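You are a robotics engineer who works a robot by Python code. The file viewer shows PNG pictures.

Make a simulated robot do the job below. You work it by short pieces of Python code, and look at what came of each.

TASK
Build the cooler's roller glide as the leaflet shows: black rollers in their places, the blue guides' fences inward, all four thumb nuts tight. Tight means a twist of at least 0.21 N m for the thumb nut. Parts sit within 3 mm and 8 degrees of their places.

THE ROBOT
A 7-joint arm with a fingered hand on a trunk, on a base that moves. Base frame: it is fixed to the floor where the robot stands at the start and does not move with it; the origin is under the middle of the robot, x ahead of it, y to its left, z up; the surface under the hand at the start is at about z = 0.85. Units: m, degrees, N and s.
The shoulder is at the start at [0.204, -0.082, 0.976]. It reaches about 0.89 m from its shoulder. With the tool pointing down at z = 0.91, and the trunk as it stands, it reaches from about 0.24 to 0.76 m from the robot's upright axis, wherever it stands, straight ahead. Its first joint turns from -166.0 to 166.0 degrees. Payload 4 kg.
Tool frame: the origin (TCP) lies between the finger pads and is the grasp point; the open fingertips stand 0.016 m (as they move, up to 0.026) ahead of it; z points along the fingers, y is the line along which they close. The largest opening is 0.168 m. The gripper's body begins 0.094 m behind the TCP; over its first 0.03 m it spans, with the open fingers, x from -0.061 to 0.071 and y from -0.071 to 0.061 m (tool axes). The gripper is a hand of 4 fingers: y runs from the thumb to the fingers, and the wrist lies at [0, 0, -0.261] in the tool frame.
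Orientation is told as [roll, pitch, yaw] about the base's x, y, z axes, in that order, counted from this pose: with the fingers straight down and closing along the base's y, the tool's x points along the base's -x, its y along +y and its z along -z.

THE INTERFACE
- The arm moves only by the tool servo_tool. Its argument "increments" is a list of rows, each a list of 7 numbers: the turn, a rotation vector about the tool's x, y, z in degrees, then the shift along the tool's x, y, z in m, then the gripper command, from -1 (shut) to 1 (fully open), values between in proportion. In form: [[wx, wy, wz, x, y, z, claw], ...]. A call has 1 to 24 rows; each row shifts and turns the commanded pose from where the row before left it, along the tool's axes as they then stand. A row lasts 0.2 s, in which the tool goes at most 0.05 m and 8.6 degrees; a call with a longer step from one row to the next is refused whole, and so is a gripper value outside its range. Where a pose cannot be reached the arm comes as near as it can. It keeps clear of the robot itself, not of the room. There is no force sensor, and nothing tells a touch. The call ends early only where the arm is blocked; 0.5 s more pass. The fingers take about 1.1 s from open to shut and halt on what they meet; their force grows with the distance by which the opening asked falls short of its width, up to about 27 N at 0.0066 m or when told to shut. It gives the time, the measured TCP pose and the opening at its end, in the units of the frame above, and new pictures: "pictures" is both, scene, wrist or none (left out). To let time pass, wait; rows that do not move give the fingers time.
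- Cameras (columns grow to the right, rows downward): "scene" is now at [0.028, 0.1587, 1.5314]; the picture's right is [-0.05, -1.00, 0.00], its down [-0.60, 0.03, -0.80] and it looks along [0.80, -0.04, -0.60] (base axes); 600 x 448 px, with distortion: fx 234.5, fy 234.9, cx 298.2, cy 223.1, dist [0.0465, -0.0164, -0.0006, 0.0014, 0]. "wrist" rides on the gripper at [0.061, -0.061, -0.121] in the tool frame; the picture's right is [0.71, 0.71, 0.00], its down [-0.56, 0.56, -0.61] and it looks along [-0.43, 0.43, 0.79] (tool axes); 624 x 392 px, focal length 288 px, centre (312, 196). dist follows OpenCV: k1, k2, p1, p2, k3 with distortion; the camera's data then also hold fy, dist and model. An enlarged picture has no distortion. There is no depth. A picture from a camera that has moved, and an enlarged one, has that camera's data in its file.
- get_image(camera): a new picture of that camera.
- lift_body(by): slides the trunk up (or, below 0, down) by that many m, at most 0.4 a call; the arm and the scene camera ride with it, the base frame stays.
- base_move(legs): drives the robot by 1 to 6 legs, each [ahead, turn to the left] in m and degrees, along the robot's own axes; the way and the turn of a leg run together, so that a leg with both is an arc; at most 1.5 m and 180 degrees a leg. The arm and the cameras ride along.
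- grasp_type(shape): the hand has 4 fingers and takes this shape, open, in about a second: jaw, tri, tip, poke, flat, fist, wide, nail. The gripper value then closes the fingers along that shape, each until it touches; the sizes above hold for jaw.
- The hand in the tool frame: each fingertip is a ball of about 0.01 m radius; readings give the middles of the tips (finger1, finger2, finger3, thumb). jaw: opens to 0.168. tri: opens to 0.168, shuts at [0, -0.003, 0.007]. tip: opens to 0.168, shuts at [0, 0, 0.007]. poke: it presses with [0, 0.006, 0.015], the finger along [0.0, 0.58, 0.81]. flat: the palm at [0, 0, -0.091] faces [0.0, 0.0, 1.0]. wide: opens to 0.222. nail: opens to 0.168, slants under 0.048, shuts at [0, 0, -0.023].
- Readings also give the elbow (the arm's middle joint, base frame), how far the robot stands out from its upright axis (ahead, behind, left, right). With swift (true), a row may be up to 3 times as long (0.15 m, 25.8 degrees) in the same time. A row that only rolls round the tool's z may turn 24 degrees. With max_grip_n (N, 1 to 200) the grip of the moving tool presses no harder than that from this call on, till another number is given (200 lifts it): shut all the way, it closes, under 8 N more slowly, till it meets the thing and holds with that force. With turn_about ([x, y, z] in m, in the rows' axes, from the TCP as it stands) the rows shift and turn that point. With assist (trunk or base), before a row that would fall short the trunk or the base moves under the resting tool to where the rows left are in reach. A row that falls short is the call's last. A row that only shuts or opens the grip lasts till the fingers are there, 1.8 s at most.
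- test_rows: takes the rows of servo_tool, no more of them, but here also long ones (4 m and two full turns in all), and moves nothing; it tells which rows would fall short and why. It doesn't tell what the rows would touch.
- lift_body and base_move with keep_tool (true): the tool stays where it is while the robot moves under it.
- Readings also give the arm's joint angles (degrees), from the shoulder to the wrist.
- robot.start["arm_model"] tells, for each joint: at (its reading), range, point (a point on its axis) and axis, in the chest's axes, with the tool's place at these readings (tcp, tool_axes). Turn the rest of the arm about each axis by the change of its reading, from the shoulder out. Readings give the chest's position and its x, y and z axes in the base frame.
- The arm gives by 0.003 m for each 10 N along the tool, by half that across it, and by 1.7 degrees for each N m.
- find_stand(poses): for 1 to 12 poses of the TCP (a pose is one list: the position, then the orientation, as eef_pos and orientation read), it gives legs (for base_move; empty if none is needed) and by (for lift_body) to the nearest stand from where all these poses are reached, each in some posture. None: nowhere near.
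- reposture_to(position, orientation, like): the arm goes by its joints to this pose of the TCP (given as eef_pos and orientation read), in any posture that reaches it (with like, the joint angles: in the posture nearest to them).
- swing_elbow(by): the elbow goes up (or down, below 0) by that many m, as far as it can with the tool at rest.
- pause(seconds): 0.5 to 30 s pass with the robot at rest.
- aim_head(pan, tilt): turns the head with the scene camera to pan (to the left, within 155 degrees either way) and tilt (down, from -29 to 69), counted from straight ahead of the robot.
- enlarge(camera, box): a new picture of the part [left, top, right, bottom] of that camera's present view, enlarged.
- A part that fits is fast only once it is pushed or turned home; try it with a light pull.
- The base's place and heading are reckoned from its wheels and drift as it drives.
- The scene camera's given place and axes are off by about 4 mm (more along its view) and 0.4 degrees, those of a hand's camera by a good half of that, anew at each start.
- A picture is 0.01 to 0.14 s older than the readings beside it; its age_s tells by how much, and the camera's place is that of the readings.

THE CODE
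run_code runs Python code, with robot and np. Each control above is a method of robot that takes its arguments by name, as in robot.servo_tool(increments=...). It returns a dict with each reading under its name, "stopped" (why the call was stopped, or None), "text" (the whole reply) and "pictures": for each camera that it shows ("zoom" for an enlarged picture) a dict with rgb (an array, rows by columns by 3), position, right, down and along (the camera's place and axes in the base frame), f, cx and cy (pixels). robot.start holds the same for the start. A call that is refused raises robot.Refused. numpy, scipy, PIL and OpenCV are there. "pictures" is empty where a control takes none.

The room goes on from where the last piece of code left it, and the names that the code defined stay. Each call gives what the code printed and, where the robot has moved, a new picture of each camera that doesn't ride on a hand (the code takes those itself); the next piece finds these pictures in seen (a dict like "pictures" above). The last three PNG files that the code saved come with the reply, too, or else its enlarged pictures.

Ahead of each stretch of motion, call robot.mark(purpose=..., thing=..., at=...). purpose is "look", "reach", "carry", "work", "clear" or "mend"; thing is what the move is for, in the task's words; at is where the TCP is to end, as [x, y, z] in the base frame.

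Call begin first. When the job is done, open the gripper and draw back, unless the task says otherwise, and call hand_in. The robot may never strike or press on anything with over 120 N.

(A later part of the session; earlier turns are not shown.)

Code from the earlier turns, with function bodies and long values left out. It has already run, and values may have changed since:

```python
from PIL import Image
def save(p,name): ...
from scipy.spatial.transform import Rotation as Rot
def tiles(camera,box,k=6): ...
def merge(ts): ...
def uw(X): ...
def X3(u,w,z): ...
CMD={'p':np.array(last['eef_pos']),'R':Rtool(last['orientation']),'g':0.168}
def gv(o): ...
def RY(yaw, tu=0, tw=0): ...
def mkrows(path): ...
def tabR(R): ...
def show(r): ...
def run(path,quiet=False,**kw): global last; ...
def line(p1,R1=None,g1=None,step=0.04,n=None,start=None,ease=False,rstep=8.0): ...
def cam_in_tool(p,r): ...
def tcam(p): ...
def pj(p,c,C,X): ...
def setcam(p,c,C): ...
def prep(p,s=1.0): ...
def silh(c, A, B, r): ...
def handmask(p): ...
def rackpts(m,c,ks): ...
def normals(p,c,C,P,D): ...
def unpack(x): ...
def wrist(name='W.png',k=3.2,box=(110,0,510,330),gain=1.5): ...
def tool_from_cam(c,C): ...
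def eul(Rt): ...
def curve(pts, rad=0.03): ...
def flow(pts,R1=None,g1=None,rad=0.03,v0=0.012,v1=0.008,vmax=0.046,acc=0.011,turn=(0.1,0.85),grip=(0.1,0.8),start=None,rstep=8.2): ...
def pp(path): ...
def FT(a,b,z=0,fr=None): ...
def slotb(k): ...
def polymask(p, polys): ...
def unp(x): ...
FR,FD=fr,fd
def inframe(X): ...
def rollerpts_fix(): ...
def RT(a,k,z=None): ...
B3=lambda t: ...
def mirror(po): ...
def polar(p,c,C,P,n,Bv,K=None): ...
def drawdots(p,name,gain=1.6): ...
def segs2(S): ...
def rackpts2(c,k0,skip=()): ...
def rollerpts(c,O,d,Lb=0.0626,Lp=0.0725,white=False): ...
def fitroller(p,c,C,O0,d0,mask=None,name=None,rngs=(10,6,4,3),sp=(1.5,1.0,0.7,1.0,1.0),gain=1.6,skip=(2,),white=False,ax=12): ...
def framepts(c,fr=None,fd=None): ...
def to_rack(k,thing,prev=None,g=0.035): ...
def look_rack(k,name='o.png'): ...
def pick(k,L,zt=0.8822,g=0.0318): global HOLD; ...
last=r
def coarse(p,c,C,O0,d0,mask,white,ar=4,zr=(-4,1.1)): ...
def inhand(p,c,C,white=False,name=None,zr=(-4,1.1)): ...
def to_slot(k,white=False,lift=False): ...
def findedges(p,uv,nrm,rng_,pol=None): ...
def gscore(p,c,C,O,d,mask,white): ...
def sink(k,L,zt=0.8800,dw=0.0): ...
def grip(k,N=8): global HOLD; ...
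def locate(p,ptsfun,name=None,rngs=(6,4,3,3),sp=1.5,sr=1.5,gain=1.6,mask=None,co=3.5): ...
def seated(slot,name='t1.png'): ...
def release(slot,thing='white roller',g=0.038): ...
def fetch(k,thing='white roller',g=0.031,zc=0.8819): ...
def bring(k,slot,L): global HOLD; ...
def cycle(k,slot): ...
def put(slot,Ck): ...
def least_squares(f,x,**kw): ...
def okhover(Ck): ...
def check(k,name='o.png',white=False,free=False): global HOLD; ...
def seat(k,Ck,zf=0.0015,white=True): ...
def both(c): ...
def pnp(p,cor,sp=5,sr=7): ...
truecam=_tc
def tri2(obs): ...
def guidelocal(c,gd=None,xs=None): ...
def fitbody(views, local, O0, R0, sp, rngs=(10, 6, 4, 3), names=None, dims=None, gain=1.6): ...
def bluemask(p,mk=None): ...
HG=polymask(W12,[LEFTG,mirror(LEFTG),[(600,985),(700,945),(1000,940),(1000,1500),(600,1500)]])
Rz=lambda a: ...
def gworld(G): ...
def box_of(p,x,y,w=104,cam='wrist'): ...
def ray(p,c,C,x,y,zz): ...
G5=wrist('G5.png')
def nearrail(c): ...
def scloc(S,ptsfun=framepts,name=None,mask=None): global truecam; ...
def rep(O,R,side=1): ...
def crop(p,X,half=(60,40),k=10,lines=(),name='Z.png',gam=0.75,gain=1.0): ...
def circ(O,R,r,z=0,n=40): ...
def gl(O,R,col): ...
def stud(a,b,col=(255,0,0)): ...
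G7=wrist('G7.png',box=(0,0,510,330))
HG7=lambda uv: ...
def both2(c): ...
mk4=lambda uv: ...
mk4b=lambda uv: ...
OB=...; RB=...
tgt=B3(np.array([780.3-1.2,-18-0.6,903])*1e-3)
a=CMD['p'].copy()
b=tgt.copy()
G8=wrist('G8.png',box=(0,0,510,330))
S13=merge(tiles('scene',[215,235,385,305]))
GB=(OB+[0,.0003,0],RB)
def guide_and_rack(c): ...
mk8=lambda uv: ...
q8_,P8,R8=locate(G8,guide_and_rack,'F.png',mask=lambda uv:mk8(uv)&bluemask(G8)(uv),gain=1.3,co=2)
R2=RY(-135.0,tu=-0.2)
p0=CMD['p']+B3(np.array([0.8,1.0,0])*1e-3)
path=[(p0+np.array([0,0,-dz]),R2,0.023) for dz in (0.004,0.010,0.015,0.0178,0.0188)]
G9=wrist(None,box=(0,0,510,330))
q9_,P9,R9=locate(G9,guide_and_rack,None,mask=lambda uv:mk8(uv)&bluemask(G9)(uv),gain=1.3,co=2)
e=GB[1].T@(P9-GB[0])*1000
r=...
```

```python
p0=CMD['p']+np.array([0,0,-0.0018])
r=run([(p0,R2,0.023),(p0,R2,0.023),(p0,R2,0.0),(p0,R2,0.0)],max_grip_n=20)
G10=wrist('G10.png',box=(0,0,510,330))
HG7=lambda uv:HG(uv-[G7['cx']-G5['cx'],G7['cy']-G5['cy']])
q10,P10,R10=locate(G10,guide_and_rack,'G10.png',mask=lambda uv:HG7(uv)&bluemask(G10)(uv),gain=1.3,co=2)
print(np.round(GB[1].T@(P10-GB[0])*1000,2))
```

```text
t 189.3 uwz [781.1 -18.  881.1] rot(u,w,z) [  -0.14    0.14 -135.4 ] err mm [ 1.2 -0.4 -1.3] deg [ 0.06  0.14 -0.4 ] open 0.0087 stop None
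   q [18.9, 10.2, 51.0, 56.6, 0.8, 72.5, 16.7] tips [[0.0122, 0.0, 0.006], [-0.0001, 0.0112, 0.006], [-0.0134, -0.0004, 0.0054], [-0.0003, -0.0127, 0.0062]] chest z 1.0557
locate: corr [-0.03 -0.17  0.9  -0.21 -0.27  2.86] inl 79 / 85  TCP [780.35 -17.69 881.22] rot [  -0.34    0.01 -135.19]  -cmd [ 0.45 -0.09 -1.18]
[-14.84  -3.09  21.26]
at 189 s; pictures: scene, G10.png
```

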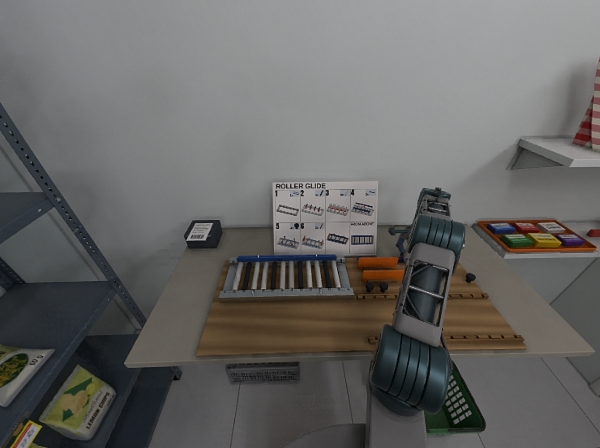

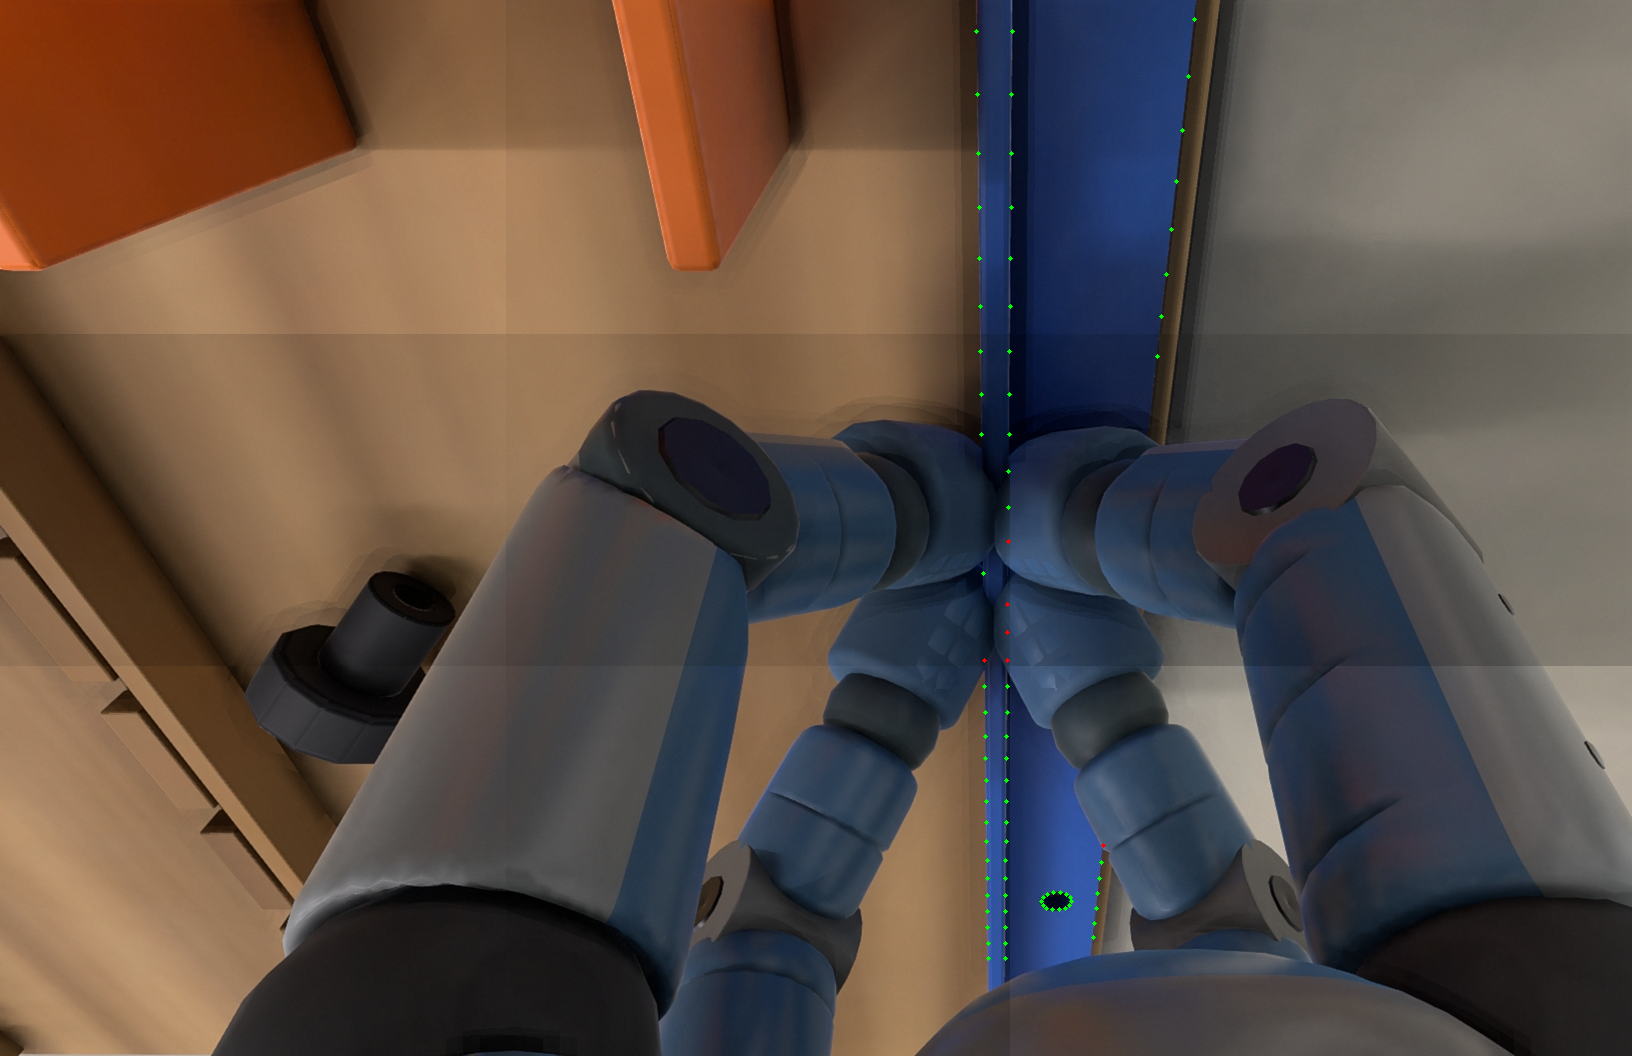

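```python
Hp=GB[1].T@(P10-GB[0]); HR=GB[1].T@R10
Rg=Rz(179.7); Og=FT(-0.0823,0,0.027)
Pd=Og+Rg@Hp; Rd=Rg@HR; print(np.round(Pd*1000,2),eul(Rd))
ch=np.array(last['chest position']); print('chest',uw(ch),last.keys())
print(robot.start['arm_model'])
pl=CMD['p']+np.array([0,0,0.082])
tgt=B3(Pd-np.array([2.8,0.4,-1.5])*1e-3)
ztop=pl[2]
pts=[X3(0.655,0.07,ztop),X3(0.637,0.30,ztop),B3(np.array([uw(tgt)[0],uw(tgt)[1]-0.03,ztop])),tgt]
cv_=curve([pl]+pts,0.08); s=np.r_[0,np.cumsum(np.linalg.norm(np.diff(cv_,axis=0),axis=1))]
n=24; tt=np.arange(1,n+1)/n
vel=np.minimum(1,np.minimum((np.arange(n)+0.7)/3.0,(n-np.arange(n)-0.5)/5.0)); fr_=np.cumsum(vel)/vel.sum()
y0=-135.0; y1=eul(Rd)[2]+0.2
wv=np.ones(n); wv[0]=.45; wv[1]=.85; wv[-1]=.2; wv[-2]=.7; yy=y0+(y1-y0)*np.cumsum(wv)/wv.sum(); print('max turn',np.diff(np.r_[y0,yy]).max())
carry=[(np.array([np.interp(f_*s[-1],s,cv_[:,k]) for k in range(3)]),RY(y,tu=-0.2*(1-t_)),0.0) for f_,y,t_ in zip(fr_,yy,tt)]
for (p_,R_,g_),y in zip(carry,yy):
    Rg_=Rz(y+135.1); T=uw(p_); ends=[T+Rg_@(np.array([x,e*.19,0])-Hp) for e in (1,-1) for x in (-.017,.010)]
    E=np.array(ends); print(np.round(T*1000),round(y),'umax',np.round(E[E[:,0].argmax()]*1000),'umin',np.round(E[E[:,0].argmin()]*1000))
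```

```text
[640.08 459.5  934.83] [ 0.3482 -0.0121 44.6332]
chest [0.1134 0.2722 1.0557] dict_keys(['stopped', 'text', 'time_s', 'eef_pos', 'orientation', 'opening', 'shape', 'fingertips', 'joint angles', 'elbow', "joints allow a turn about the tool's z of", 'trunk travel left (down, up)', 'robot x, y, heading', 'stands out', 'chest position', 'chest axes', 'head pan, tilt', 'pictures'])
{'at': [29.52, -7.39, -3.37, 93.37, -21.94, 90.0, -90.19], 'range': [[-164.0, 164.0], [-135.0, 135.0], [-84.0, 118.0], [2.0, 147.0], [-84.0, 84.0], [-115.0, 115.0], [-172.0, 172.0]], 'point': [[0.06, 0.0, -0.1597], [0.2044, -0.0818, -0.0797], [0.2044, -0.0818, 0.0001], [0.2234, -0.0895, 0.264], [0.4193, -0.1692, 0.2999], [0.4942, -0.1695, 0.2999], [0.4942, -0.1695, 0.2299]], 'axis': [[0.0, 0.0, -1.0], [0.0, 0.0, -1.0], [0.3768, 0.9263, 0.0], [0.3768, 0.9263, 0.0], [0.0, 0.0, -1.0], [0.0034, 1.0, 0.0], [0.0, 0.0, -1.0]], 'slides': [False, False, False, False, False, False, False], 'tcp': [0.4942, -0.1695, 0.0392], 'tool_axes': [[-1.0, 0.0001, 0.0], [0.0001, 1.0, 0.0], [0.0, 0.0, -1.0]]}
max turn 8.100594861229553
[775. -14. 964.] -131 umax [ 812. -199.  943.] umin [760. 179. 943.]
[762.  -5. 964.] -124 umax [ 821. -184.  943.] umin [725. 184. 943.]
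[743.   8. 964.] -116 umax [ 826. -161.  943.] umin [679. 191. 943.]
[721.  24. 964.] -108 umax [ 827. -132.  943.] umin [632. 195. 943.]
[700.  40. 964.] -100 umax [828. -99. 943.] umin [588. 197. 943.]
[682.  60. 964.] -92 umax [828. -60. 943.] umin [549. 200. 943.]
[668.  82. 964.] -84 umax [829. -16. 943.] umin [516. 202. 943.]
[657. 107. 964.] -76 umax [831.  33. 943.] umin [490. 204. 943.]
[651. 133. 964.] -68 umax [833.  84. 943.] umin [472. 205. 943.]
[648. 159. 964.] -60 umax [835. 136. 943.] umin [461. 206. 943.]
[646. 186. 964.] -52 umax [834. 189. 943.] umin [454. 205. 943.]
[644. 212. 964.] -43 umax [831. 216. 943.] umin [450. 232. 943.]
[642. 239. 964.] -35 umax [826. 268. 943.] umin [447. 231. 943.]
[640. 266. 964.] -27 umax [819. 321. 943.] umin [449. 230. 943.]
[639. 292. 964.] -19 umax [808. 372. 943.] umin [454. 230. 943.]
[638. 319. 964.] -11 umax [794. 422. 943.] umin [464. 231. 943.]
[637. 346. 964.] -3 umax [777. 469. 943.] umin [477. 234. 943.]
[637. 372. 964.] 5 umax [758. 514. 943.] umin [495. 240. 943.]
[637. 399. 962.] 13 umax [737. 557. 941.] umin [515. 247. 941.]
[637. 422. 957.] 21 umax [714. 593. 936.] umin [537. 255. 936.]
[637. 439. 950.] 29 umax [689. 619. 929.] umin [562. 260. 929.]
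[637. 451. 943.] 38 umax [663. 636. 922.] umin [588. 263. 922.]
[637. 457. 938.] 43 umax [645. 644. 917.] umin [607. 265. 917.]
[637. 459. 936.] 45 umax [640. 646. 915.] umin [612. 266. 915.]
at 189 s; pictures: none, as the robot has not moved
```

```python
robot.mark(purpose='carry',thing='second blue guide',at=[float(x) for x in tgt-[0,0,0.027]])
p0=CMD['p'].copy()
path=[(p0+np.array([0,0,dz]),CMD['R'],0.0) for dz in (0.003,0.010,0.022,0.038,0.056,0.072,0.082)]
r=run(path,max_grip_n=20)
G11=wrist('G11.png',box=(0,0,510,330))
g11=setcam(G11,*truecam(G11)); P11,R11=tool_from_cam(*tcam(g11))
O11,Rg11=fitbody([(g11,bluemask(g11,HG7))],guidelocal,P11-(R11@HR.T)@Hp,R11@HR.T,[1,.4,.6,1,1,1],rngs=(6,4,3,3))
ang=Rot.from_matrix(Rg11@(R11@HR.T).T).as_rotvec(degrees=True); print(np.round(ang,2),np.round(Rg11.T@(P11-O11)*1000,2))
t=robot.test_rows(increments=mkrows(carry)); print(t['text'])
if r['opening']>0.007 and np.abs(ang).max()<2 and 'every row' in t['text']:
    r=run(carry,max_grip_n=20)
    G12=wrist('G12.png',box=(0,0,624,330),gain=1.3)
    S14=merge(tiles('scene',[215,235,385,315])); save(S14,'S14.png')
```

```text
t 191.2 uwz [782.4 -18.1 963.8] rot(u,w,z) [  -0.14    0.14 -135.4 ] err mm [ 2.5 -0.5 -0.6] deg [ 0.06  0.14 -0.4 ] open 0.009 stop None
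   q [21.3, 6.4, 49.5, 42.7, 4.4, 87.8, 14.4] tips [[0.0112, 0.0003, 0.0049], [-0.0001, 0.0112, 0.006], [-0.0112, 0.0002, 0.0063], [0.0004, -0.0126, 0.0061]] chest z 1.0557
fit: shift [-0.21 -0.07  0.06  0.37  0.93 -0.11] sd [0.09 0.37 0.37 0.19 0.3  0.02] inl [(78, 83)]
[ 0.37  0.93 -0.11] [-14.97  -2.91  20.97]
every row is in reach
fingertips at the last pose, as now bent (base frame): [[0.694, 0.348, 0.931], [0.697, 0.363, 0.93], [0.713, 0.361, 0.93], [0.71, 0.344, 0.93]]
t 196.5 uwz [639.5 461.  936.5] rot(u,w,z) [ 0.28 -0.   44.9 ] err mm [2.2 1.9 0.2] deg [ 0.28 -0.    0.07] open 0.008 stop None
   q [-0.3, -29.6, 10.8, 108.9, -0.3, 60.2, -103.6] tips [[0.0112, 0.0003, 0.0049], [-0.0001, 0.0112, 0.006], [-0.0112, 0.0002, 0.0063], [0.0004, -0.0126, 0.0061]] chest z 1.0557
at 196 s; pictures: scene, G11.png, G12.png, S14.png
```

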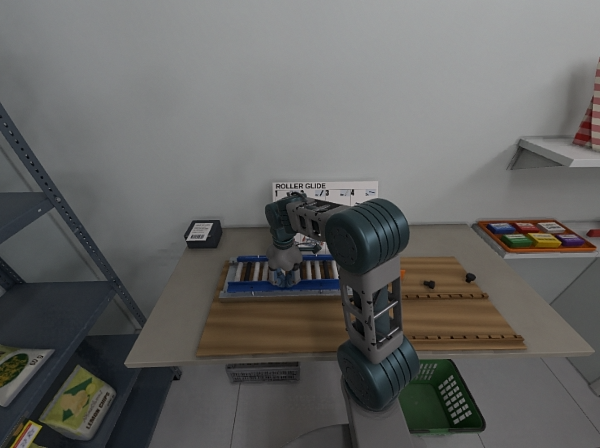

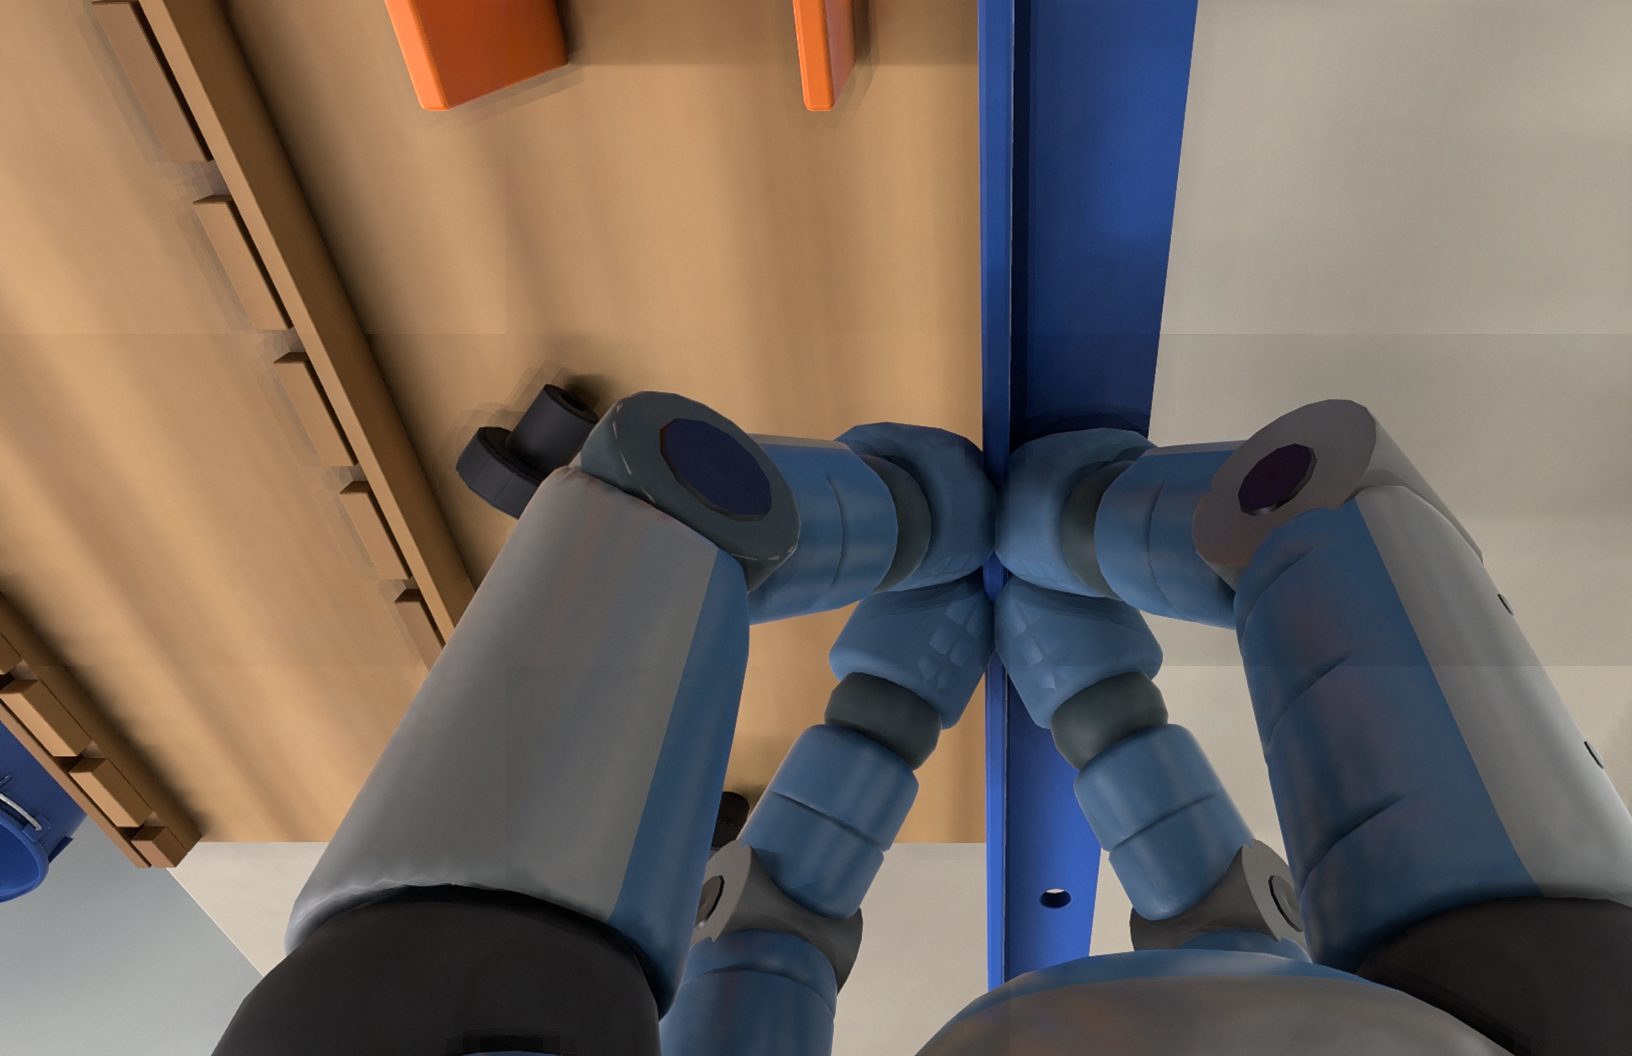

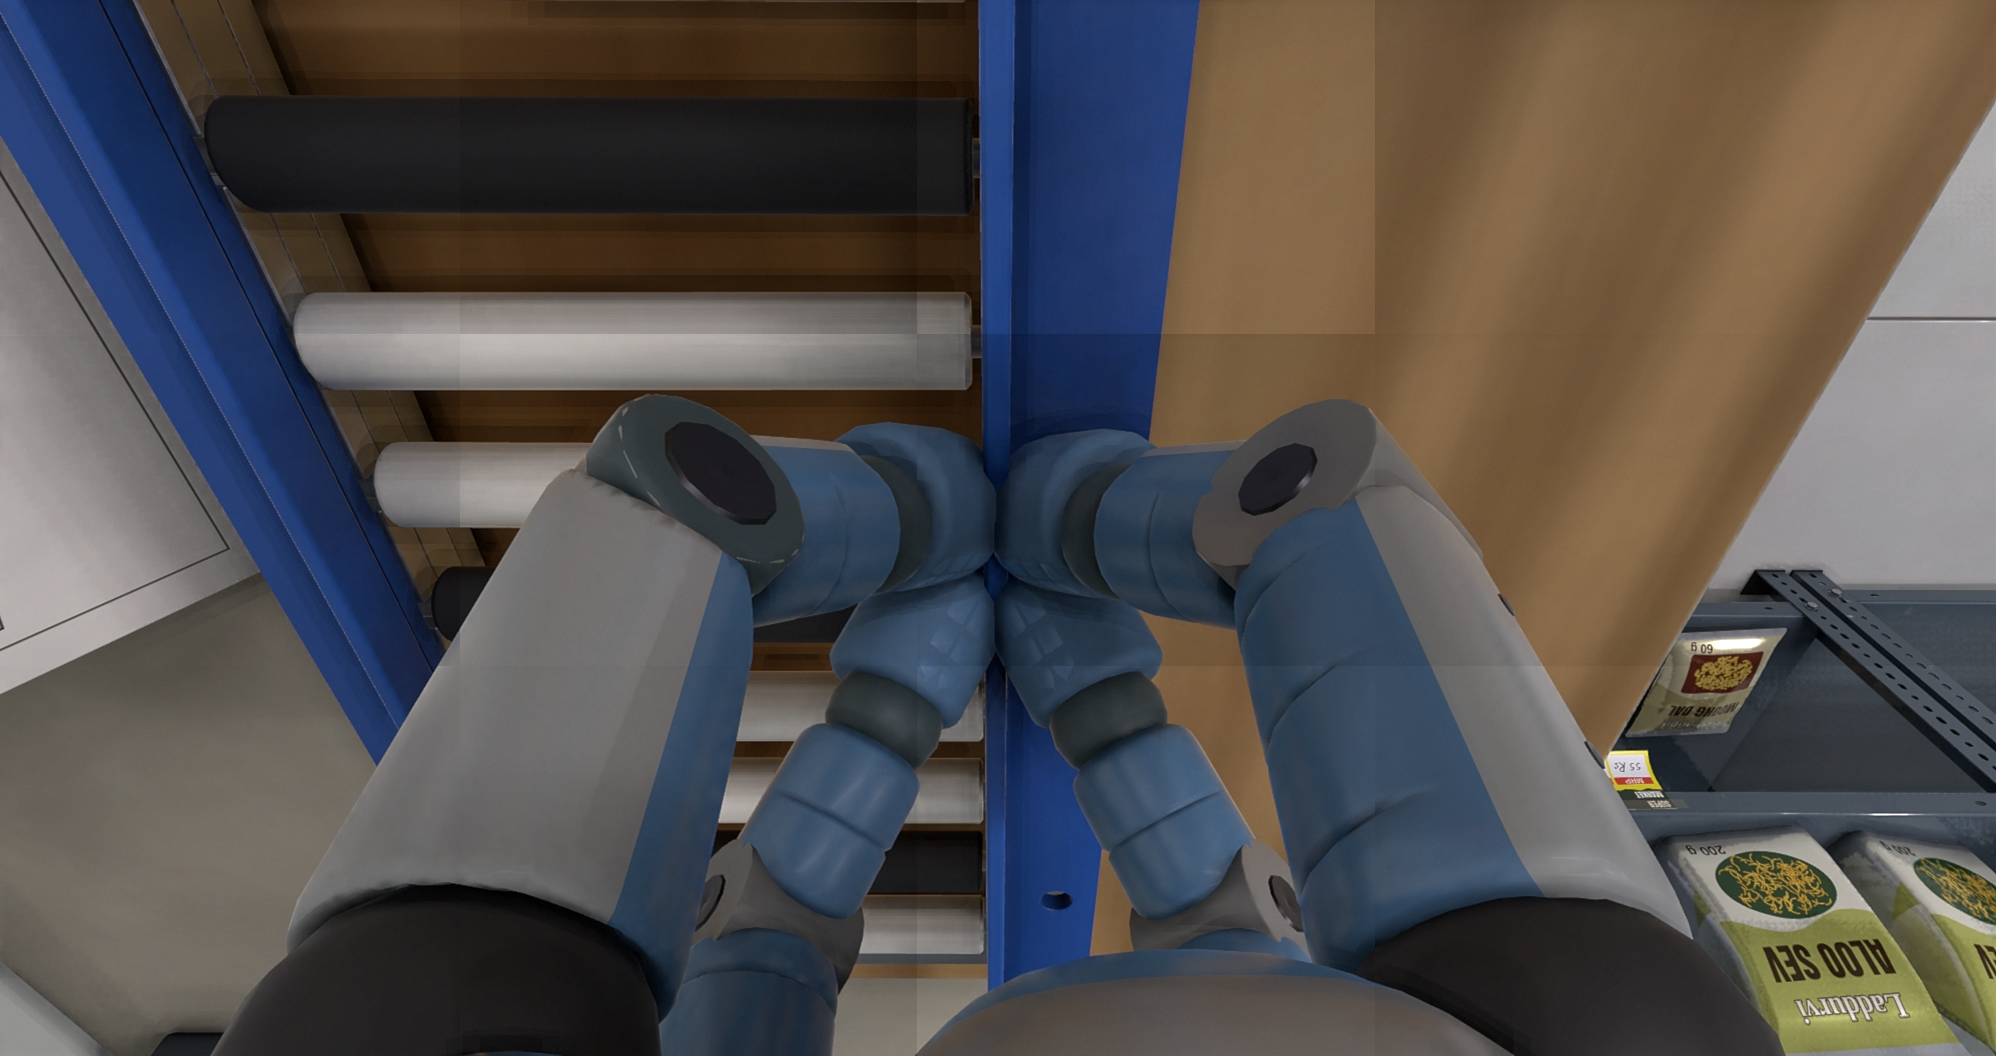

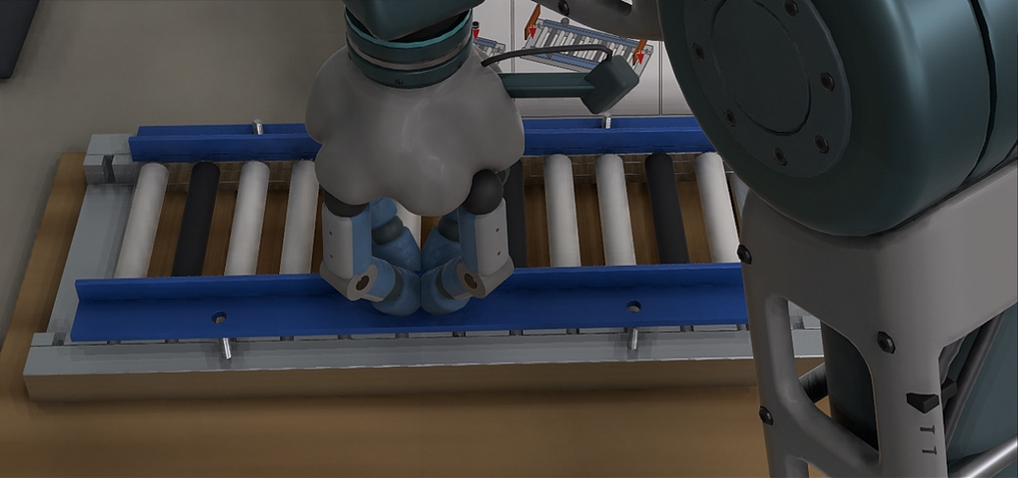

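```python
s13=scloc(S13,nearrail)
OF,RF=fitbody([(s13,bluemask(s13))],guidelocal,FT(.0823,0,0),Rz(-.3),[.6,.8,.3,.05,.05,.2],rngs=(4,3,3))
print('far guide'); rep(OF,RF); GF=(OF,RF)
s14=setcam(S14,*tcam(s13))
def rollsil(c,ks=range(1,13)):
    P=[];D=[]; d=Rz(-.3)[:,0]
    for k in ks:
        O=FT(0,slotb(k),-0.0052)
        for A,B in silh(c,O-d*.055,O+d*.055,.00893):
            for s in np.linspace(0,1,8): P.append(A+(B-A)*s); D.append(d)
    return np.array(P),np.array(D),np.zeros(len(P),int)
def far_and_roll(c):
    a=gworld(GF)(c); b=rollsil(c); return tuple(np.concatenate([x,y]) for x,y in zip(a,b))
mkR=polymask(G12,[[(20,780),(215,455),(240,400),(300,380),(400,420),(620,410),(620,-10),(2000,-10),(2000,1300),(640,1300),(640,960),(510,960),(520,800),(640,660),(400,660),(380,830),(300,1300),(-400,1300),(-400,800)]])
q12_,P12,R12_=locate(G12,far_and_roll,'F.png',mask=mkR,gain=1.2,co=2)
Hp=Rg11.T@(P11-O11); HR=Rg11.T@R11
O0=P12-(R12_@HR.T)@Hp; R0=R12_@HR.T; rep(O0,R0,-1)
mks=lambda uv:((uv[:,0]<315)|((uv[:,0]>520)&(uv[:,0]<735))|((uv[:,1]>322)&(uv[:,0]<735)))
O12,Rg12=fitbody([(q12_,bluemask(q12_,HG7)),(s14,bluemask(s14,mks))],guidelocal,O0,R0,[1,1,1,1,1,1],rngs=(6,4,3,3),names=[None,'F2.png'])
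rep(O12,Rg12,-1)
a=crop(s14,FT(-.0823,.112,.02),half=(40,40),k=9,lines=gl(O12,Rg12,(255,255,0))+stud(-.0823,.112),name=None)
b=crop(s14,FT(-.0823,-.112,.02),half=(40,40),k=9,lines=gl(O12,Rg12,(255,255,0))+stud(-.0823,-.112),name=None)
Image.fromarray(np.hstack([a,b])).save('Z.png')
```

```text
locate: corr [ 0.3   0.06 -0.34  0.01  0.09  0.06] inl 212 / 213  TCP [ 257.12  430.49 1456.69] rot [-130.87  -87.64    4.08]  -cmd [-380.16  -28.61  520.36]
fit: shift [ 0.86  0.7   0.25  0.01  0.01 -0.12] sd [0.27 0.23 0.26 0.05 0.05 0.06] inl [(252, 269)]
far guide
hole [ 83.39 112.9    0.28]
hole [  82.92 -111.5     0.22]
rot [ 0.01  0.01 -0.12]
locate: corr [ 2.56 -1.24 -1.    0.7   0.16 -1.31] inl 107 / 132  TCP [641.63 460.21 934.25] rot [ 0.17 -0.09 44.81]  -cmd [ 4.35  1.11 -2.08]
hole [ -80.37 -111.52   27.53]
hole [-80.64 112.89  25.4 ]
rot [-0.55 -1.01  0.07]
fit: shift [-0.2   0.14  0.49  0.13  0.52 -0.04] sd [0.05 0.15 0.07 0.04 0.19 0.02] inl [(71, 84), (168, 168)]
hole [ -80.63 -111.38   27.76]
hole [-80.77 113.04  26.14]
rot [-0.41 -0.49  0.03]
at 196 s; pictures: F.png, F2.png, Z.png
```

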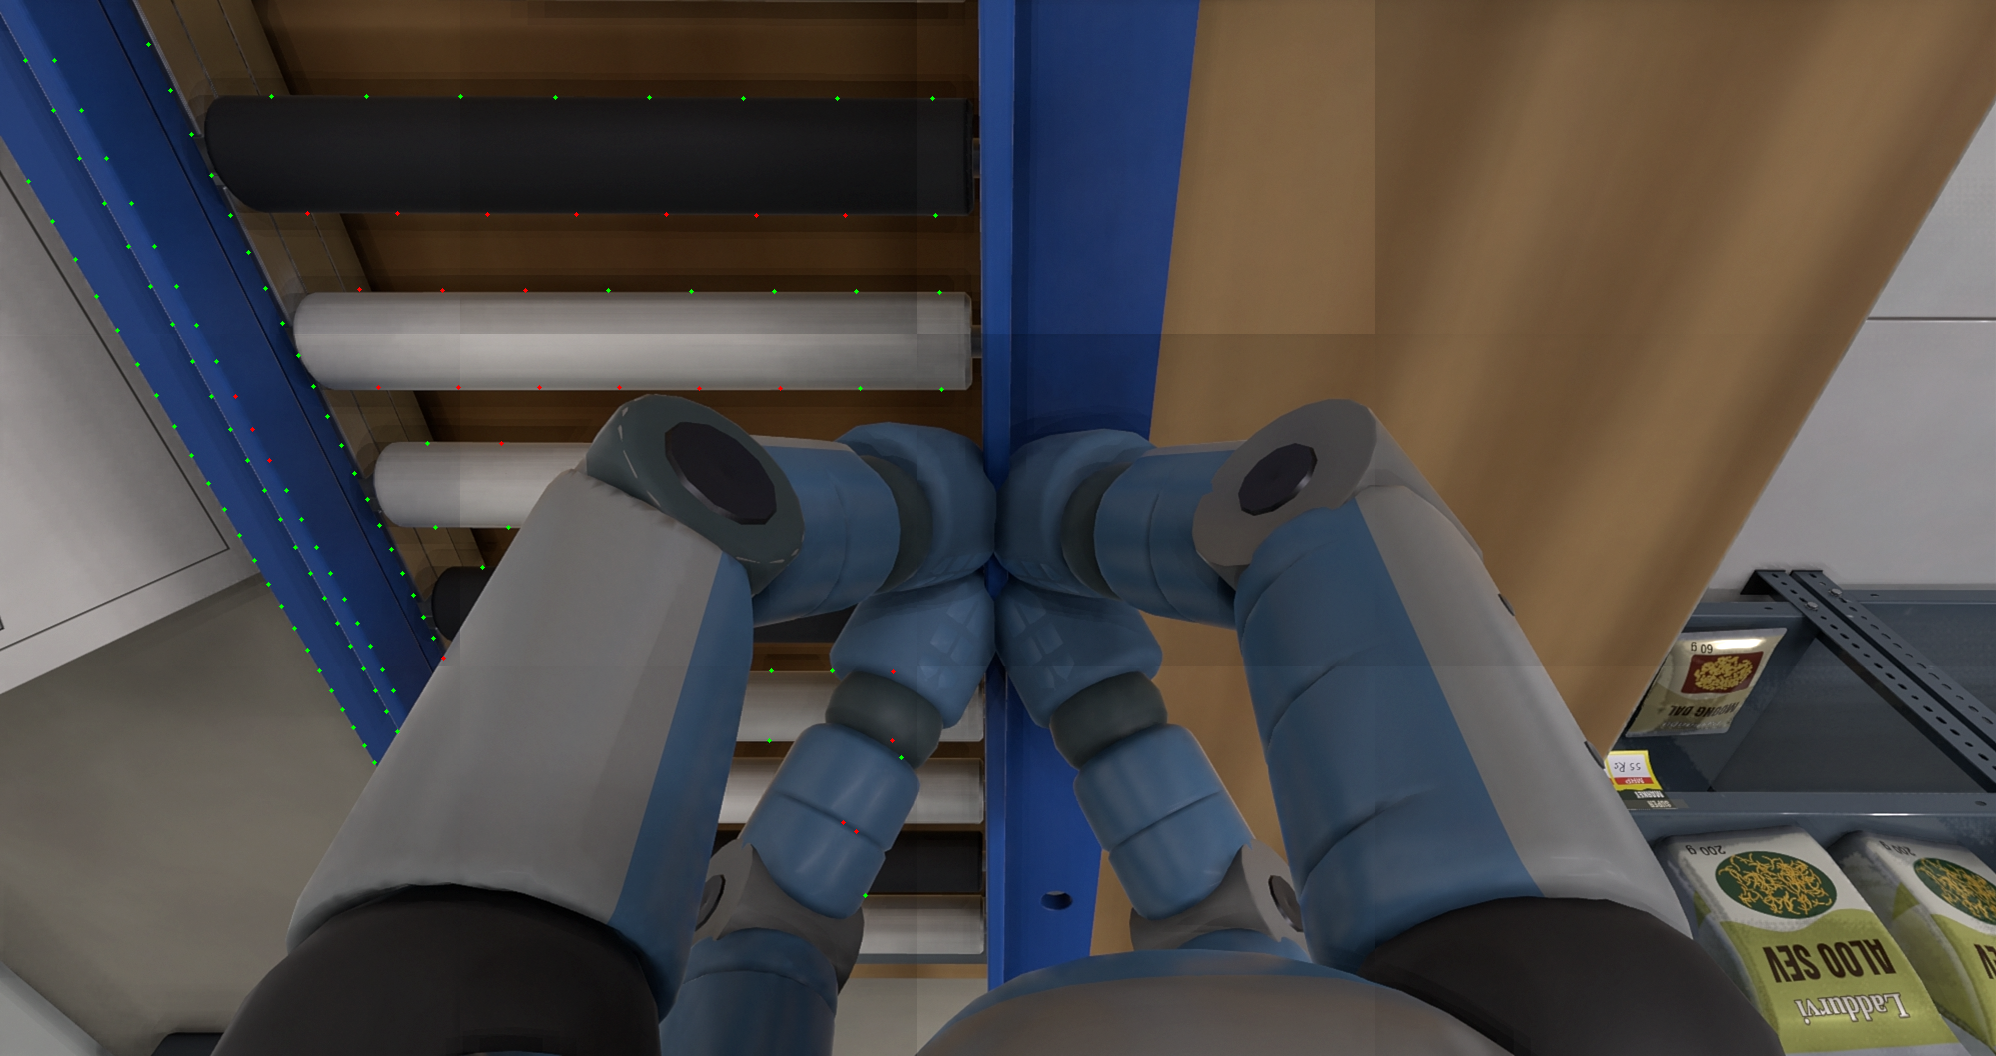

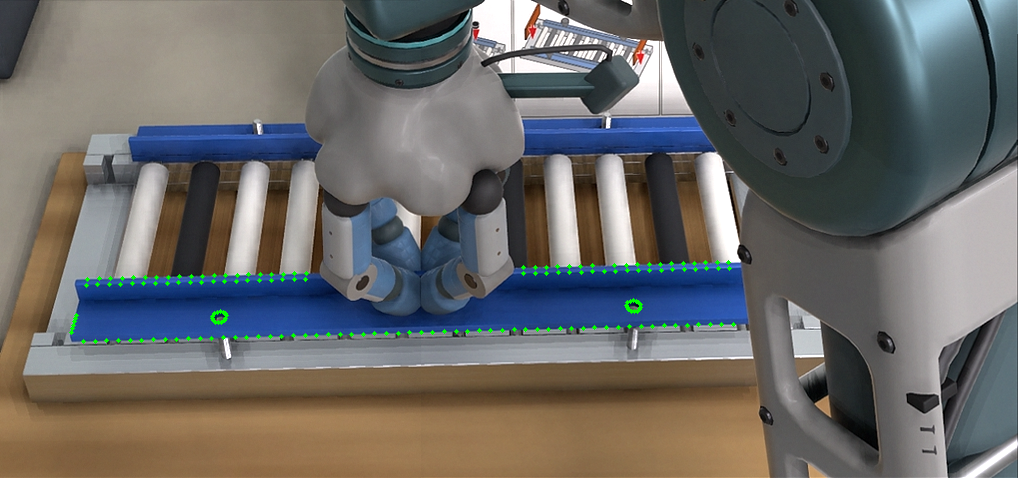

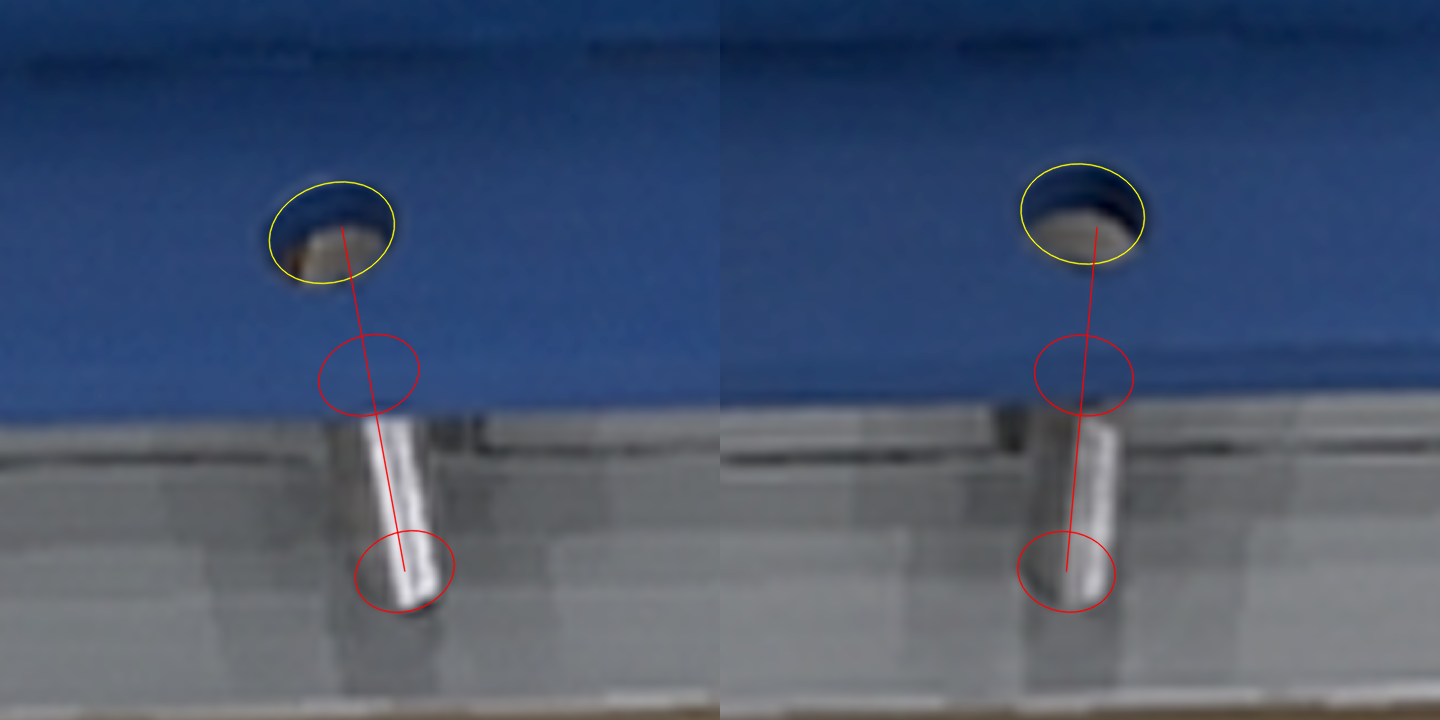

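```python
R2=RY(y1-0.03,tu=0.35)
p0=CMD['p']+B3(np.array([-1.2,-0.75,0])*1e-3)
path=[(p0+np.array([0,0,-dz]),R2,0.0) for dz in (0.001,0.003,0.005,0.006)]
r=run(path,max_grip_n=20)
def look_near(Hp,HR):
    G=wrist(None,box=(0,0,624,330)); S=merge(tiles('scene',[215,235,385,315])); s=setcam(S,*tcam(s13))
    q,P,R=locate(G,far_and_roll,None,mask=mkR,co=2)
    O0=P-(R@HR.T)@Hp; R0=R@HR.T; rep(O0,R0,-1)
    O,Rg=fitbody([(q,bluemask(q,HG7)),(s,bluemask(s,mks))],guidelocal,O0,R0,[1,1,1,1,1,1],rngs=(6,4,3,3))
    rep(O,Rg,-1)
    a=crop(s,FT(-.0823,.112,.015),half=(40,40),k=9,lines=stud(-.0823,.112),name=None)
    b=crop(s,FT(-.0823,-.112,.015),half=(40,40),k=9,lines=stud(-.0823,-.112),name=None)
    Image.fromarray(np.hstack([a,b])).save('Z.png')
    return O,Rg,P,R
Hp=Rg12.T@(P12-O12); HR=Rg12.T@R12_
o=look_near(Hp,HR)
```

```text
t 197.8 uwz [638.3 458.9 929.6] rot(u,w,z) [ 0.21  0.07 44.9 ] err mm [ 2.2  0.6 -0.7] deg [-0.14  0.07  0.1 ] open 0.008 stop None
   q [-0.2, -29.7, 11.1, 109.9, -0.3, 58.9, -103.5] tips [[0.0112, 0.0003, 0.0049], [-0.0001, 0.0112, 0.006], [-0.0112, 0.0002, 0.0063], [0.0004, -0.0126, 0.0061]] chest z 1.0557
locate: corr [ 2.69 -1.11 -1.62 -0.81  0.38 -0.41] inl 112 / 128  TCP [640.87 459.72 928.13] rot [ 0.16 -0.02 44.88]  -cmd [ 4.8   1.37 -2.2 ]
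hole [ -81.26 -111.88   21.67]
hole [-81.7  112.52  20.02]
rot [-0.42 -0.42  0.11]
fit: shift [-0.1  -0.16 -0.42  0.14  0.26  0.01] sd [0.05 0.14 0.07 0.04 0.2  0.02] inl [(72, 85), (167, 167)]
hole [ -81.34 -112.04   20.98]
hole [-81.82 112.36  19.88]
rot [-0.28 -0.16  0.12]
at 198 s; pictures: scene, Z.png
```

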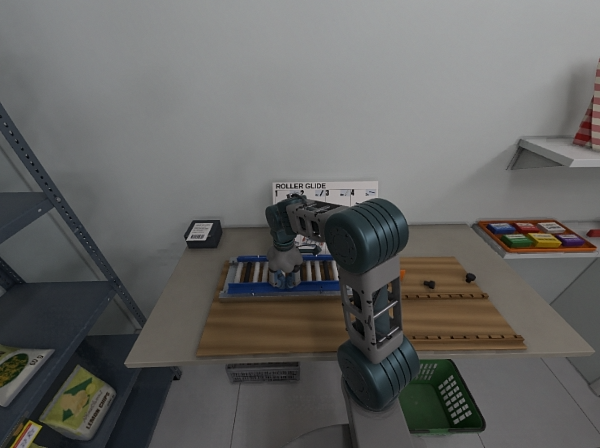

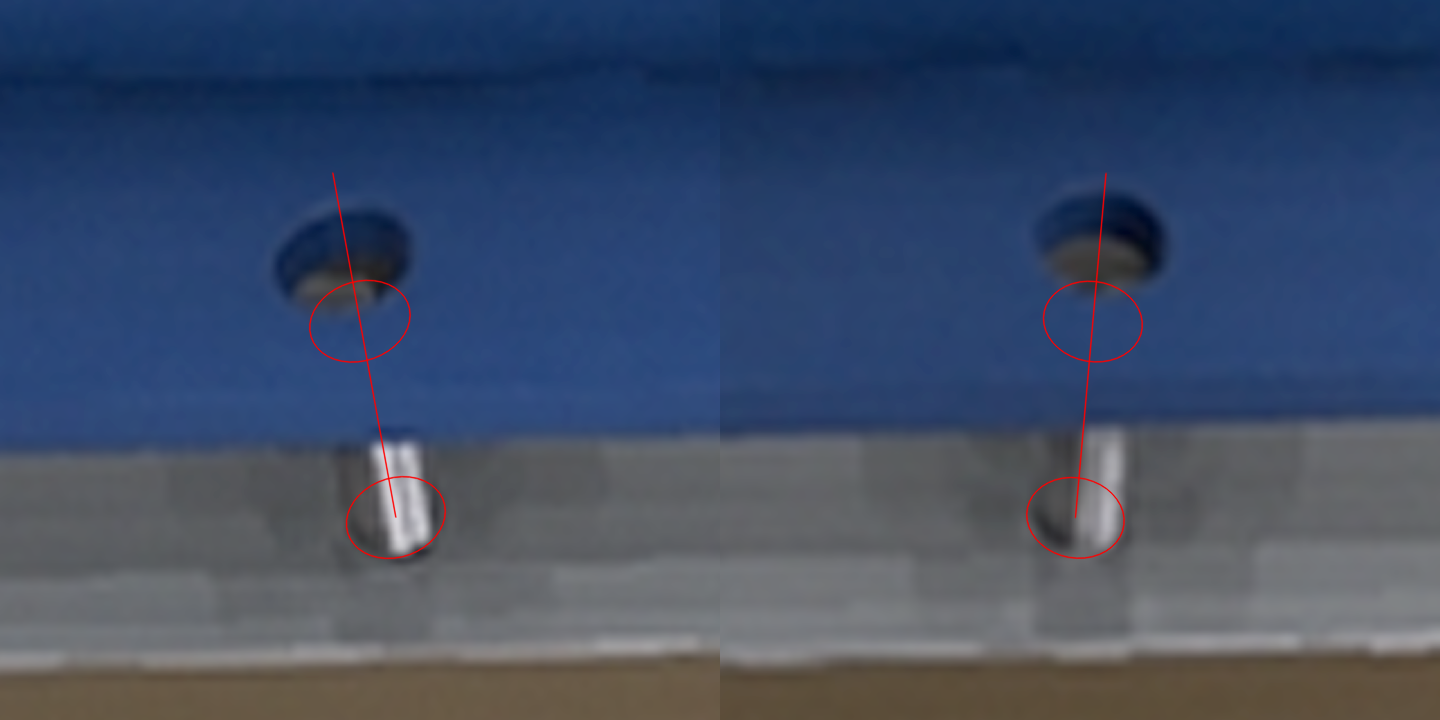

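```python
p0=CMD['p']+B3(np.array([-0.5,0,0])*1e-3)
R2=RY(y1-0.1,tu=0.5)
path=[(p0+np.array([0,0,-dz]),R2,0.0) for dz in (0.0006,0.002,0.0045,0.007)]
r=run(path,max_grip_n=20)
o=look_near(Hp,HR)
O,Rg,P,R=o; zc_=(O[2]-FR[3])*1000; dH=(Rg.T@(P-O)-Hp)*1000; print(zc_,dH)
if zc_<15 and abs(dH[2])<1.2:
    p0=CMD['p'].copy(); D_=(zc_-0.2)*1e-3
    r=run([(p0+np.array([0,0,-f_*D_]),R2,0.0) for f_ in (.22,.52,.77,.93,1)],max_grip_n=20)
    o=look_near(Hp,HR)
    S15=merge(tiles('scene',[215,235,385,315])); save(S15,'S15.png')
```

```text
t 199.1 uwz [636.  459.  923.8] rot(u,w,z) [ 0.78  0.07 44.8 ] err mm [0.4 0.7 0.5] deg [0.28 0.07 0.07] open 0.0084 stop None
   q [0.1, -29.8, 11.4, 110.9, -1.0, 57.4, -103.2] tips [[0.0112, 0.0003, 0.0049], [-0.0003, 0.011, 0.0052], [-0.0112, 0.0002, 0.0063], [0.0004, -0.0126, 0.0061]] chest z 1.0557
locate: corr [ 3.54  0.09 -1.62 -1.15  0.08  0.13] inl 102 / 119  TCP [639.99 459.7  922.02] rot [ 0.68 -0.02 44.87]  -cmd [ 4.41  1.35 -1.32]
hole [ -82.17 -111.72   14.52]
hole [-82.56 112.69  14.89]
rot [ 0.1  -0.42  0.09]
fit: shift [-0.18 -0.   -0.36  0.46  0.5  -0.05] sd [0.05 0.15 0.08 0.04 0.2  0.02] inl [(77, 84), (161, 166)]
hole [ -82.45 -111.71   13.26]
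hole [-82.64 112.68  15.43]
rot [0.56 0.08 0.04]
14.342719506049484 [ 0.006  -0.1787  0.4746]
t 200.6 uwz [636.5 459.7 909.3] rot(u,w,z) [ 0.71 -0.   44.8 ] err mm [0.9 1.4 0.1] deg [ 0.21 -0.    0.07] open 0.0083 stop None
   q [0.2, -30.0, 12.9, 112.1, -0.9, 54.7, -103.1] tips [[0.0112, 0.0003, 0.0049], [-0.0003, 0.011, 0.0052], [-0.0112, 0.0002, 0.0063], [0.0004, -0.0126, 0.0061]] chest z 1.0557
locate: corr [ 1.22 -0.44 -1.05 -1.24  1.   -0.8 ] inl 74 / 102  TCP [639.03 459.39 908.42] rot [ 0.57  0.02 44.88]  -cmd [ 3.46  1.05 -0.77]
hole [ -83.14 -112.08    1.14]
hole [-83.53 112.35   1.11]
rot [-0.01 -0.38  0.1 ]
fit: shift [-0.13  0.51 -0.3  -0.04  0.37 -0.08] sd [0.05 0.18 0.08 0.05 0.21 0.02] inl [(69, 78), (154, 163)]
hole [ -83.42 -111.57    0.94]
hole [-83.51 112.86   0.72]
rot [-0.05 -0.01  0.02]
at 201 s; pictures: scene, Z.png, S15.png
```

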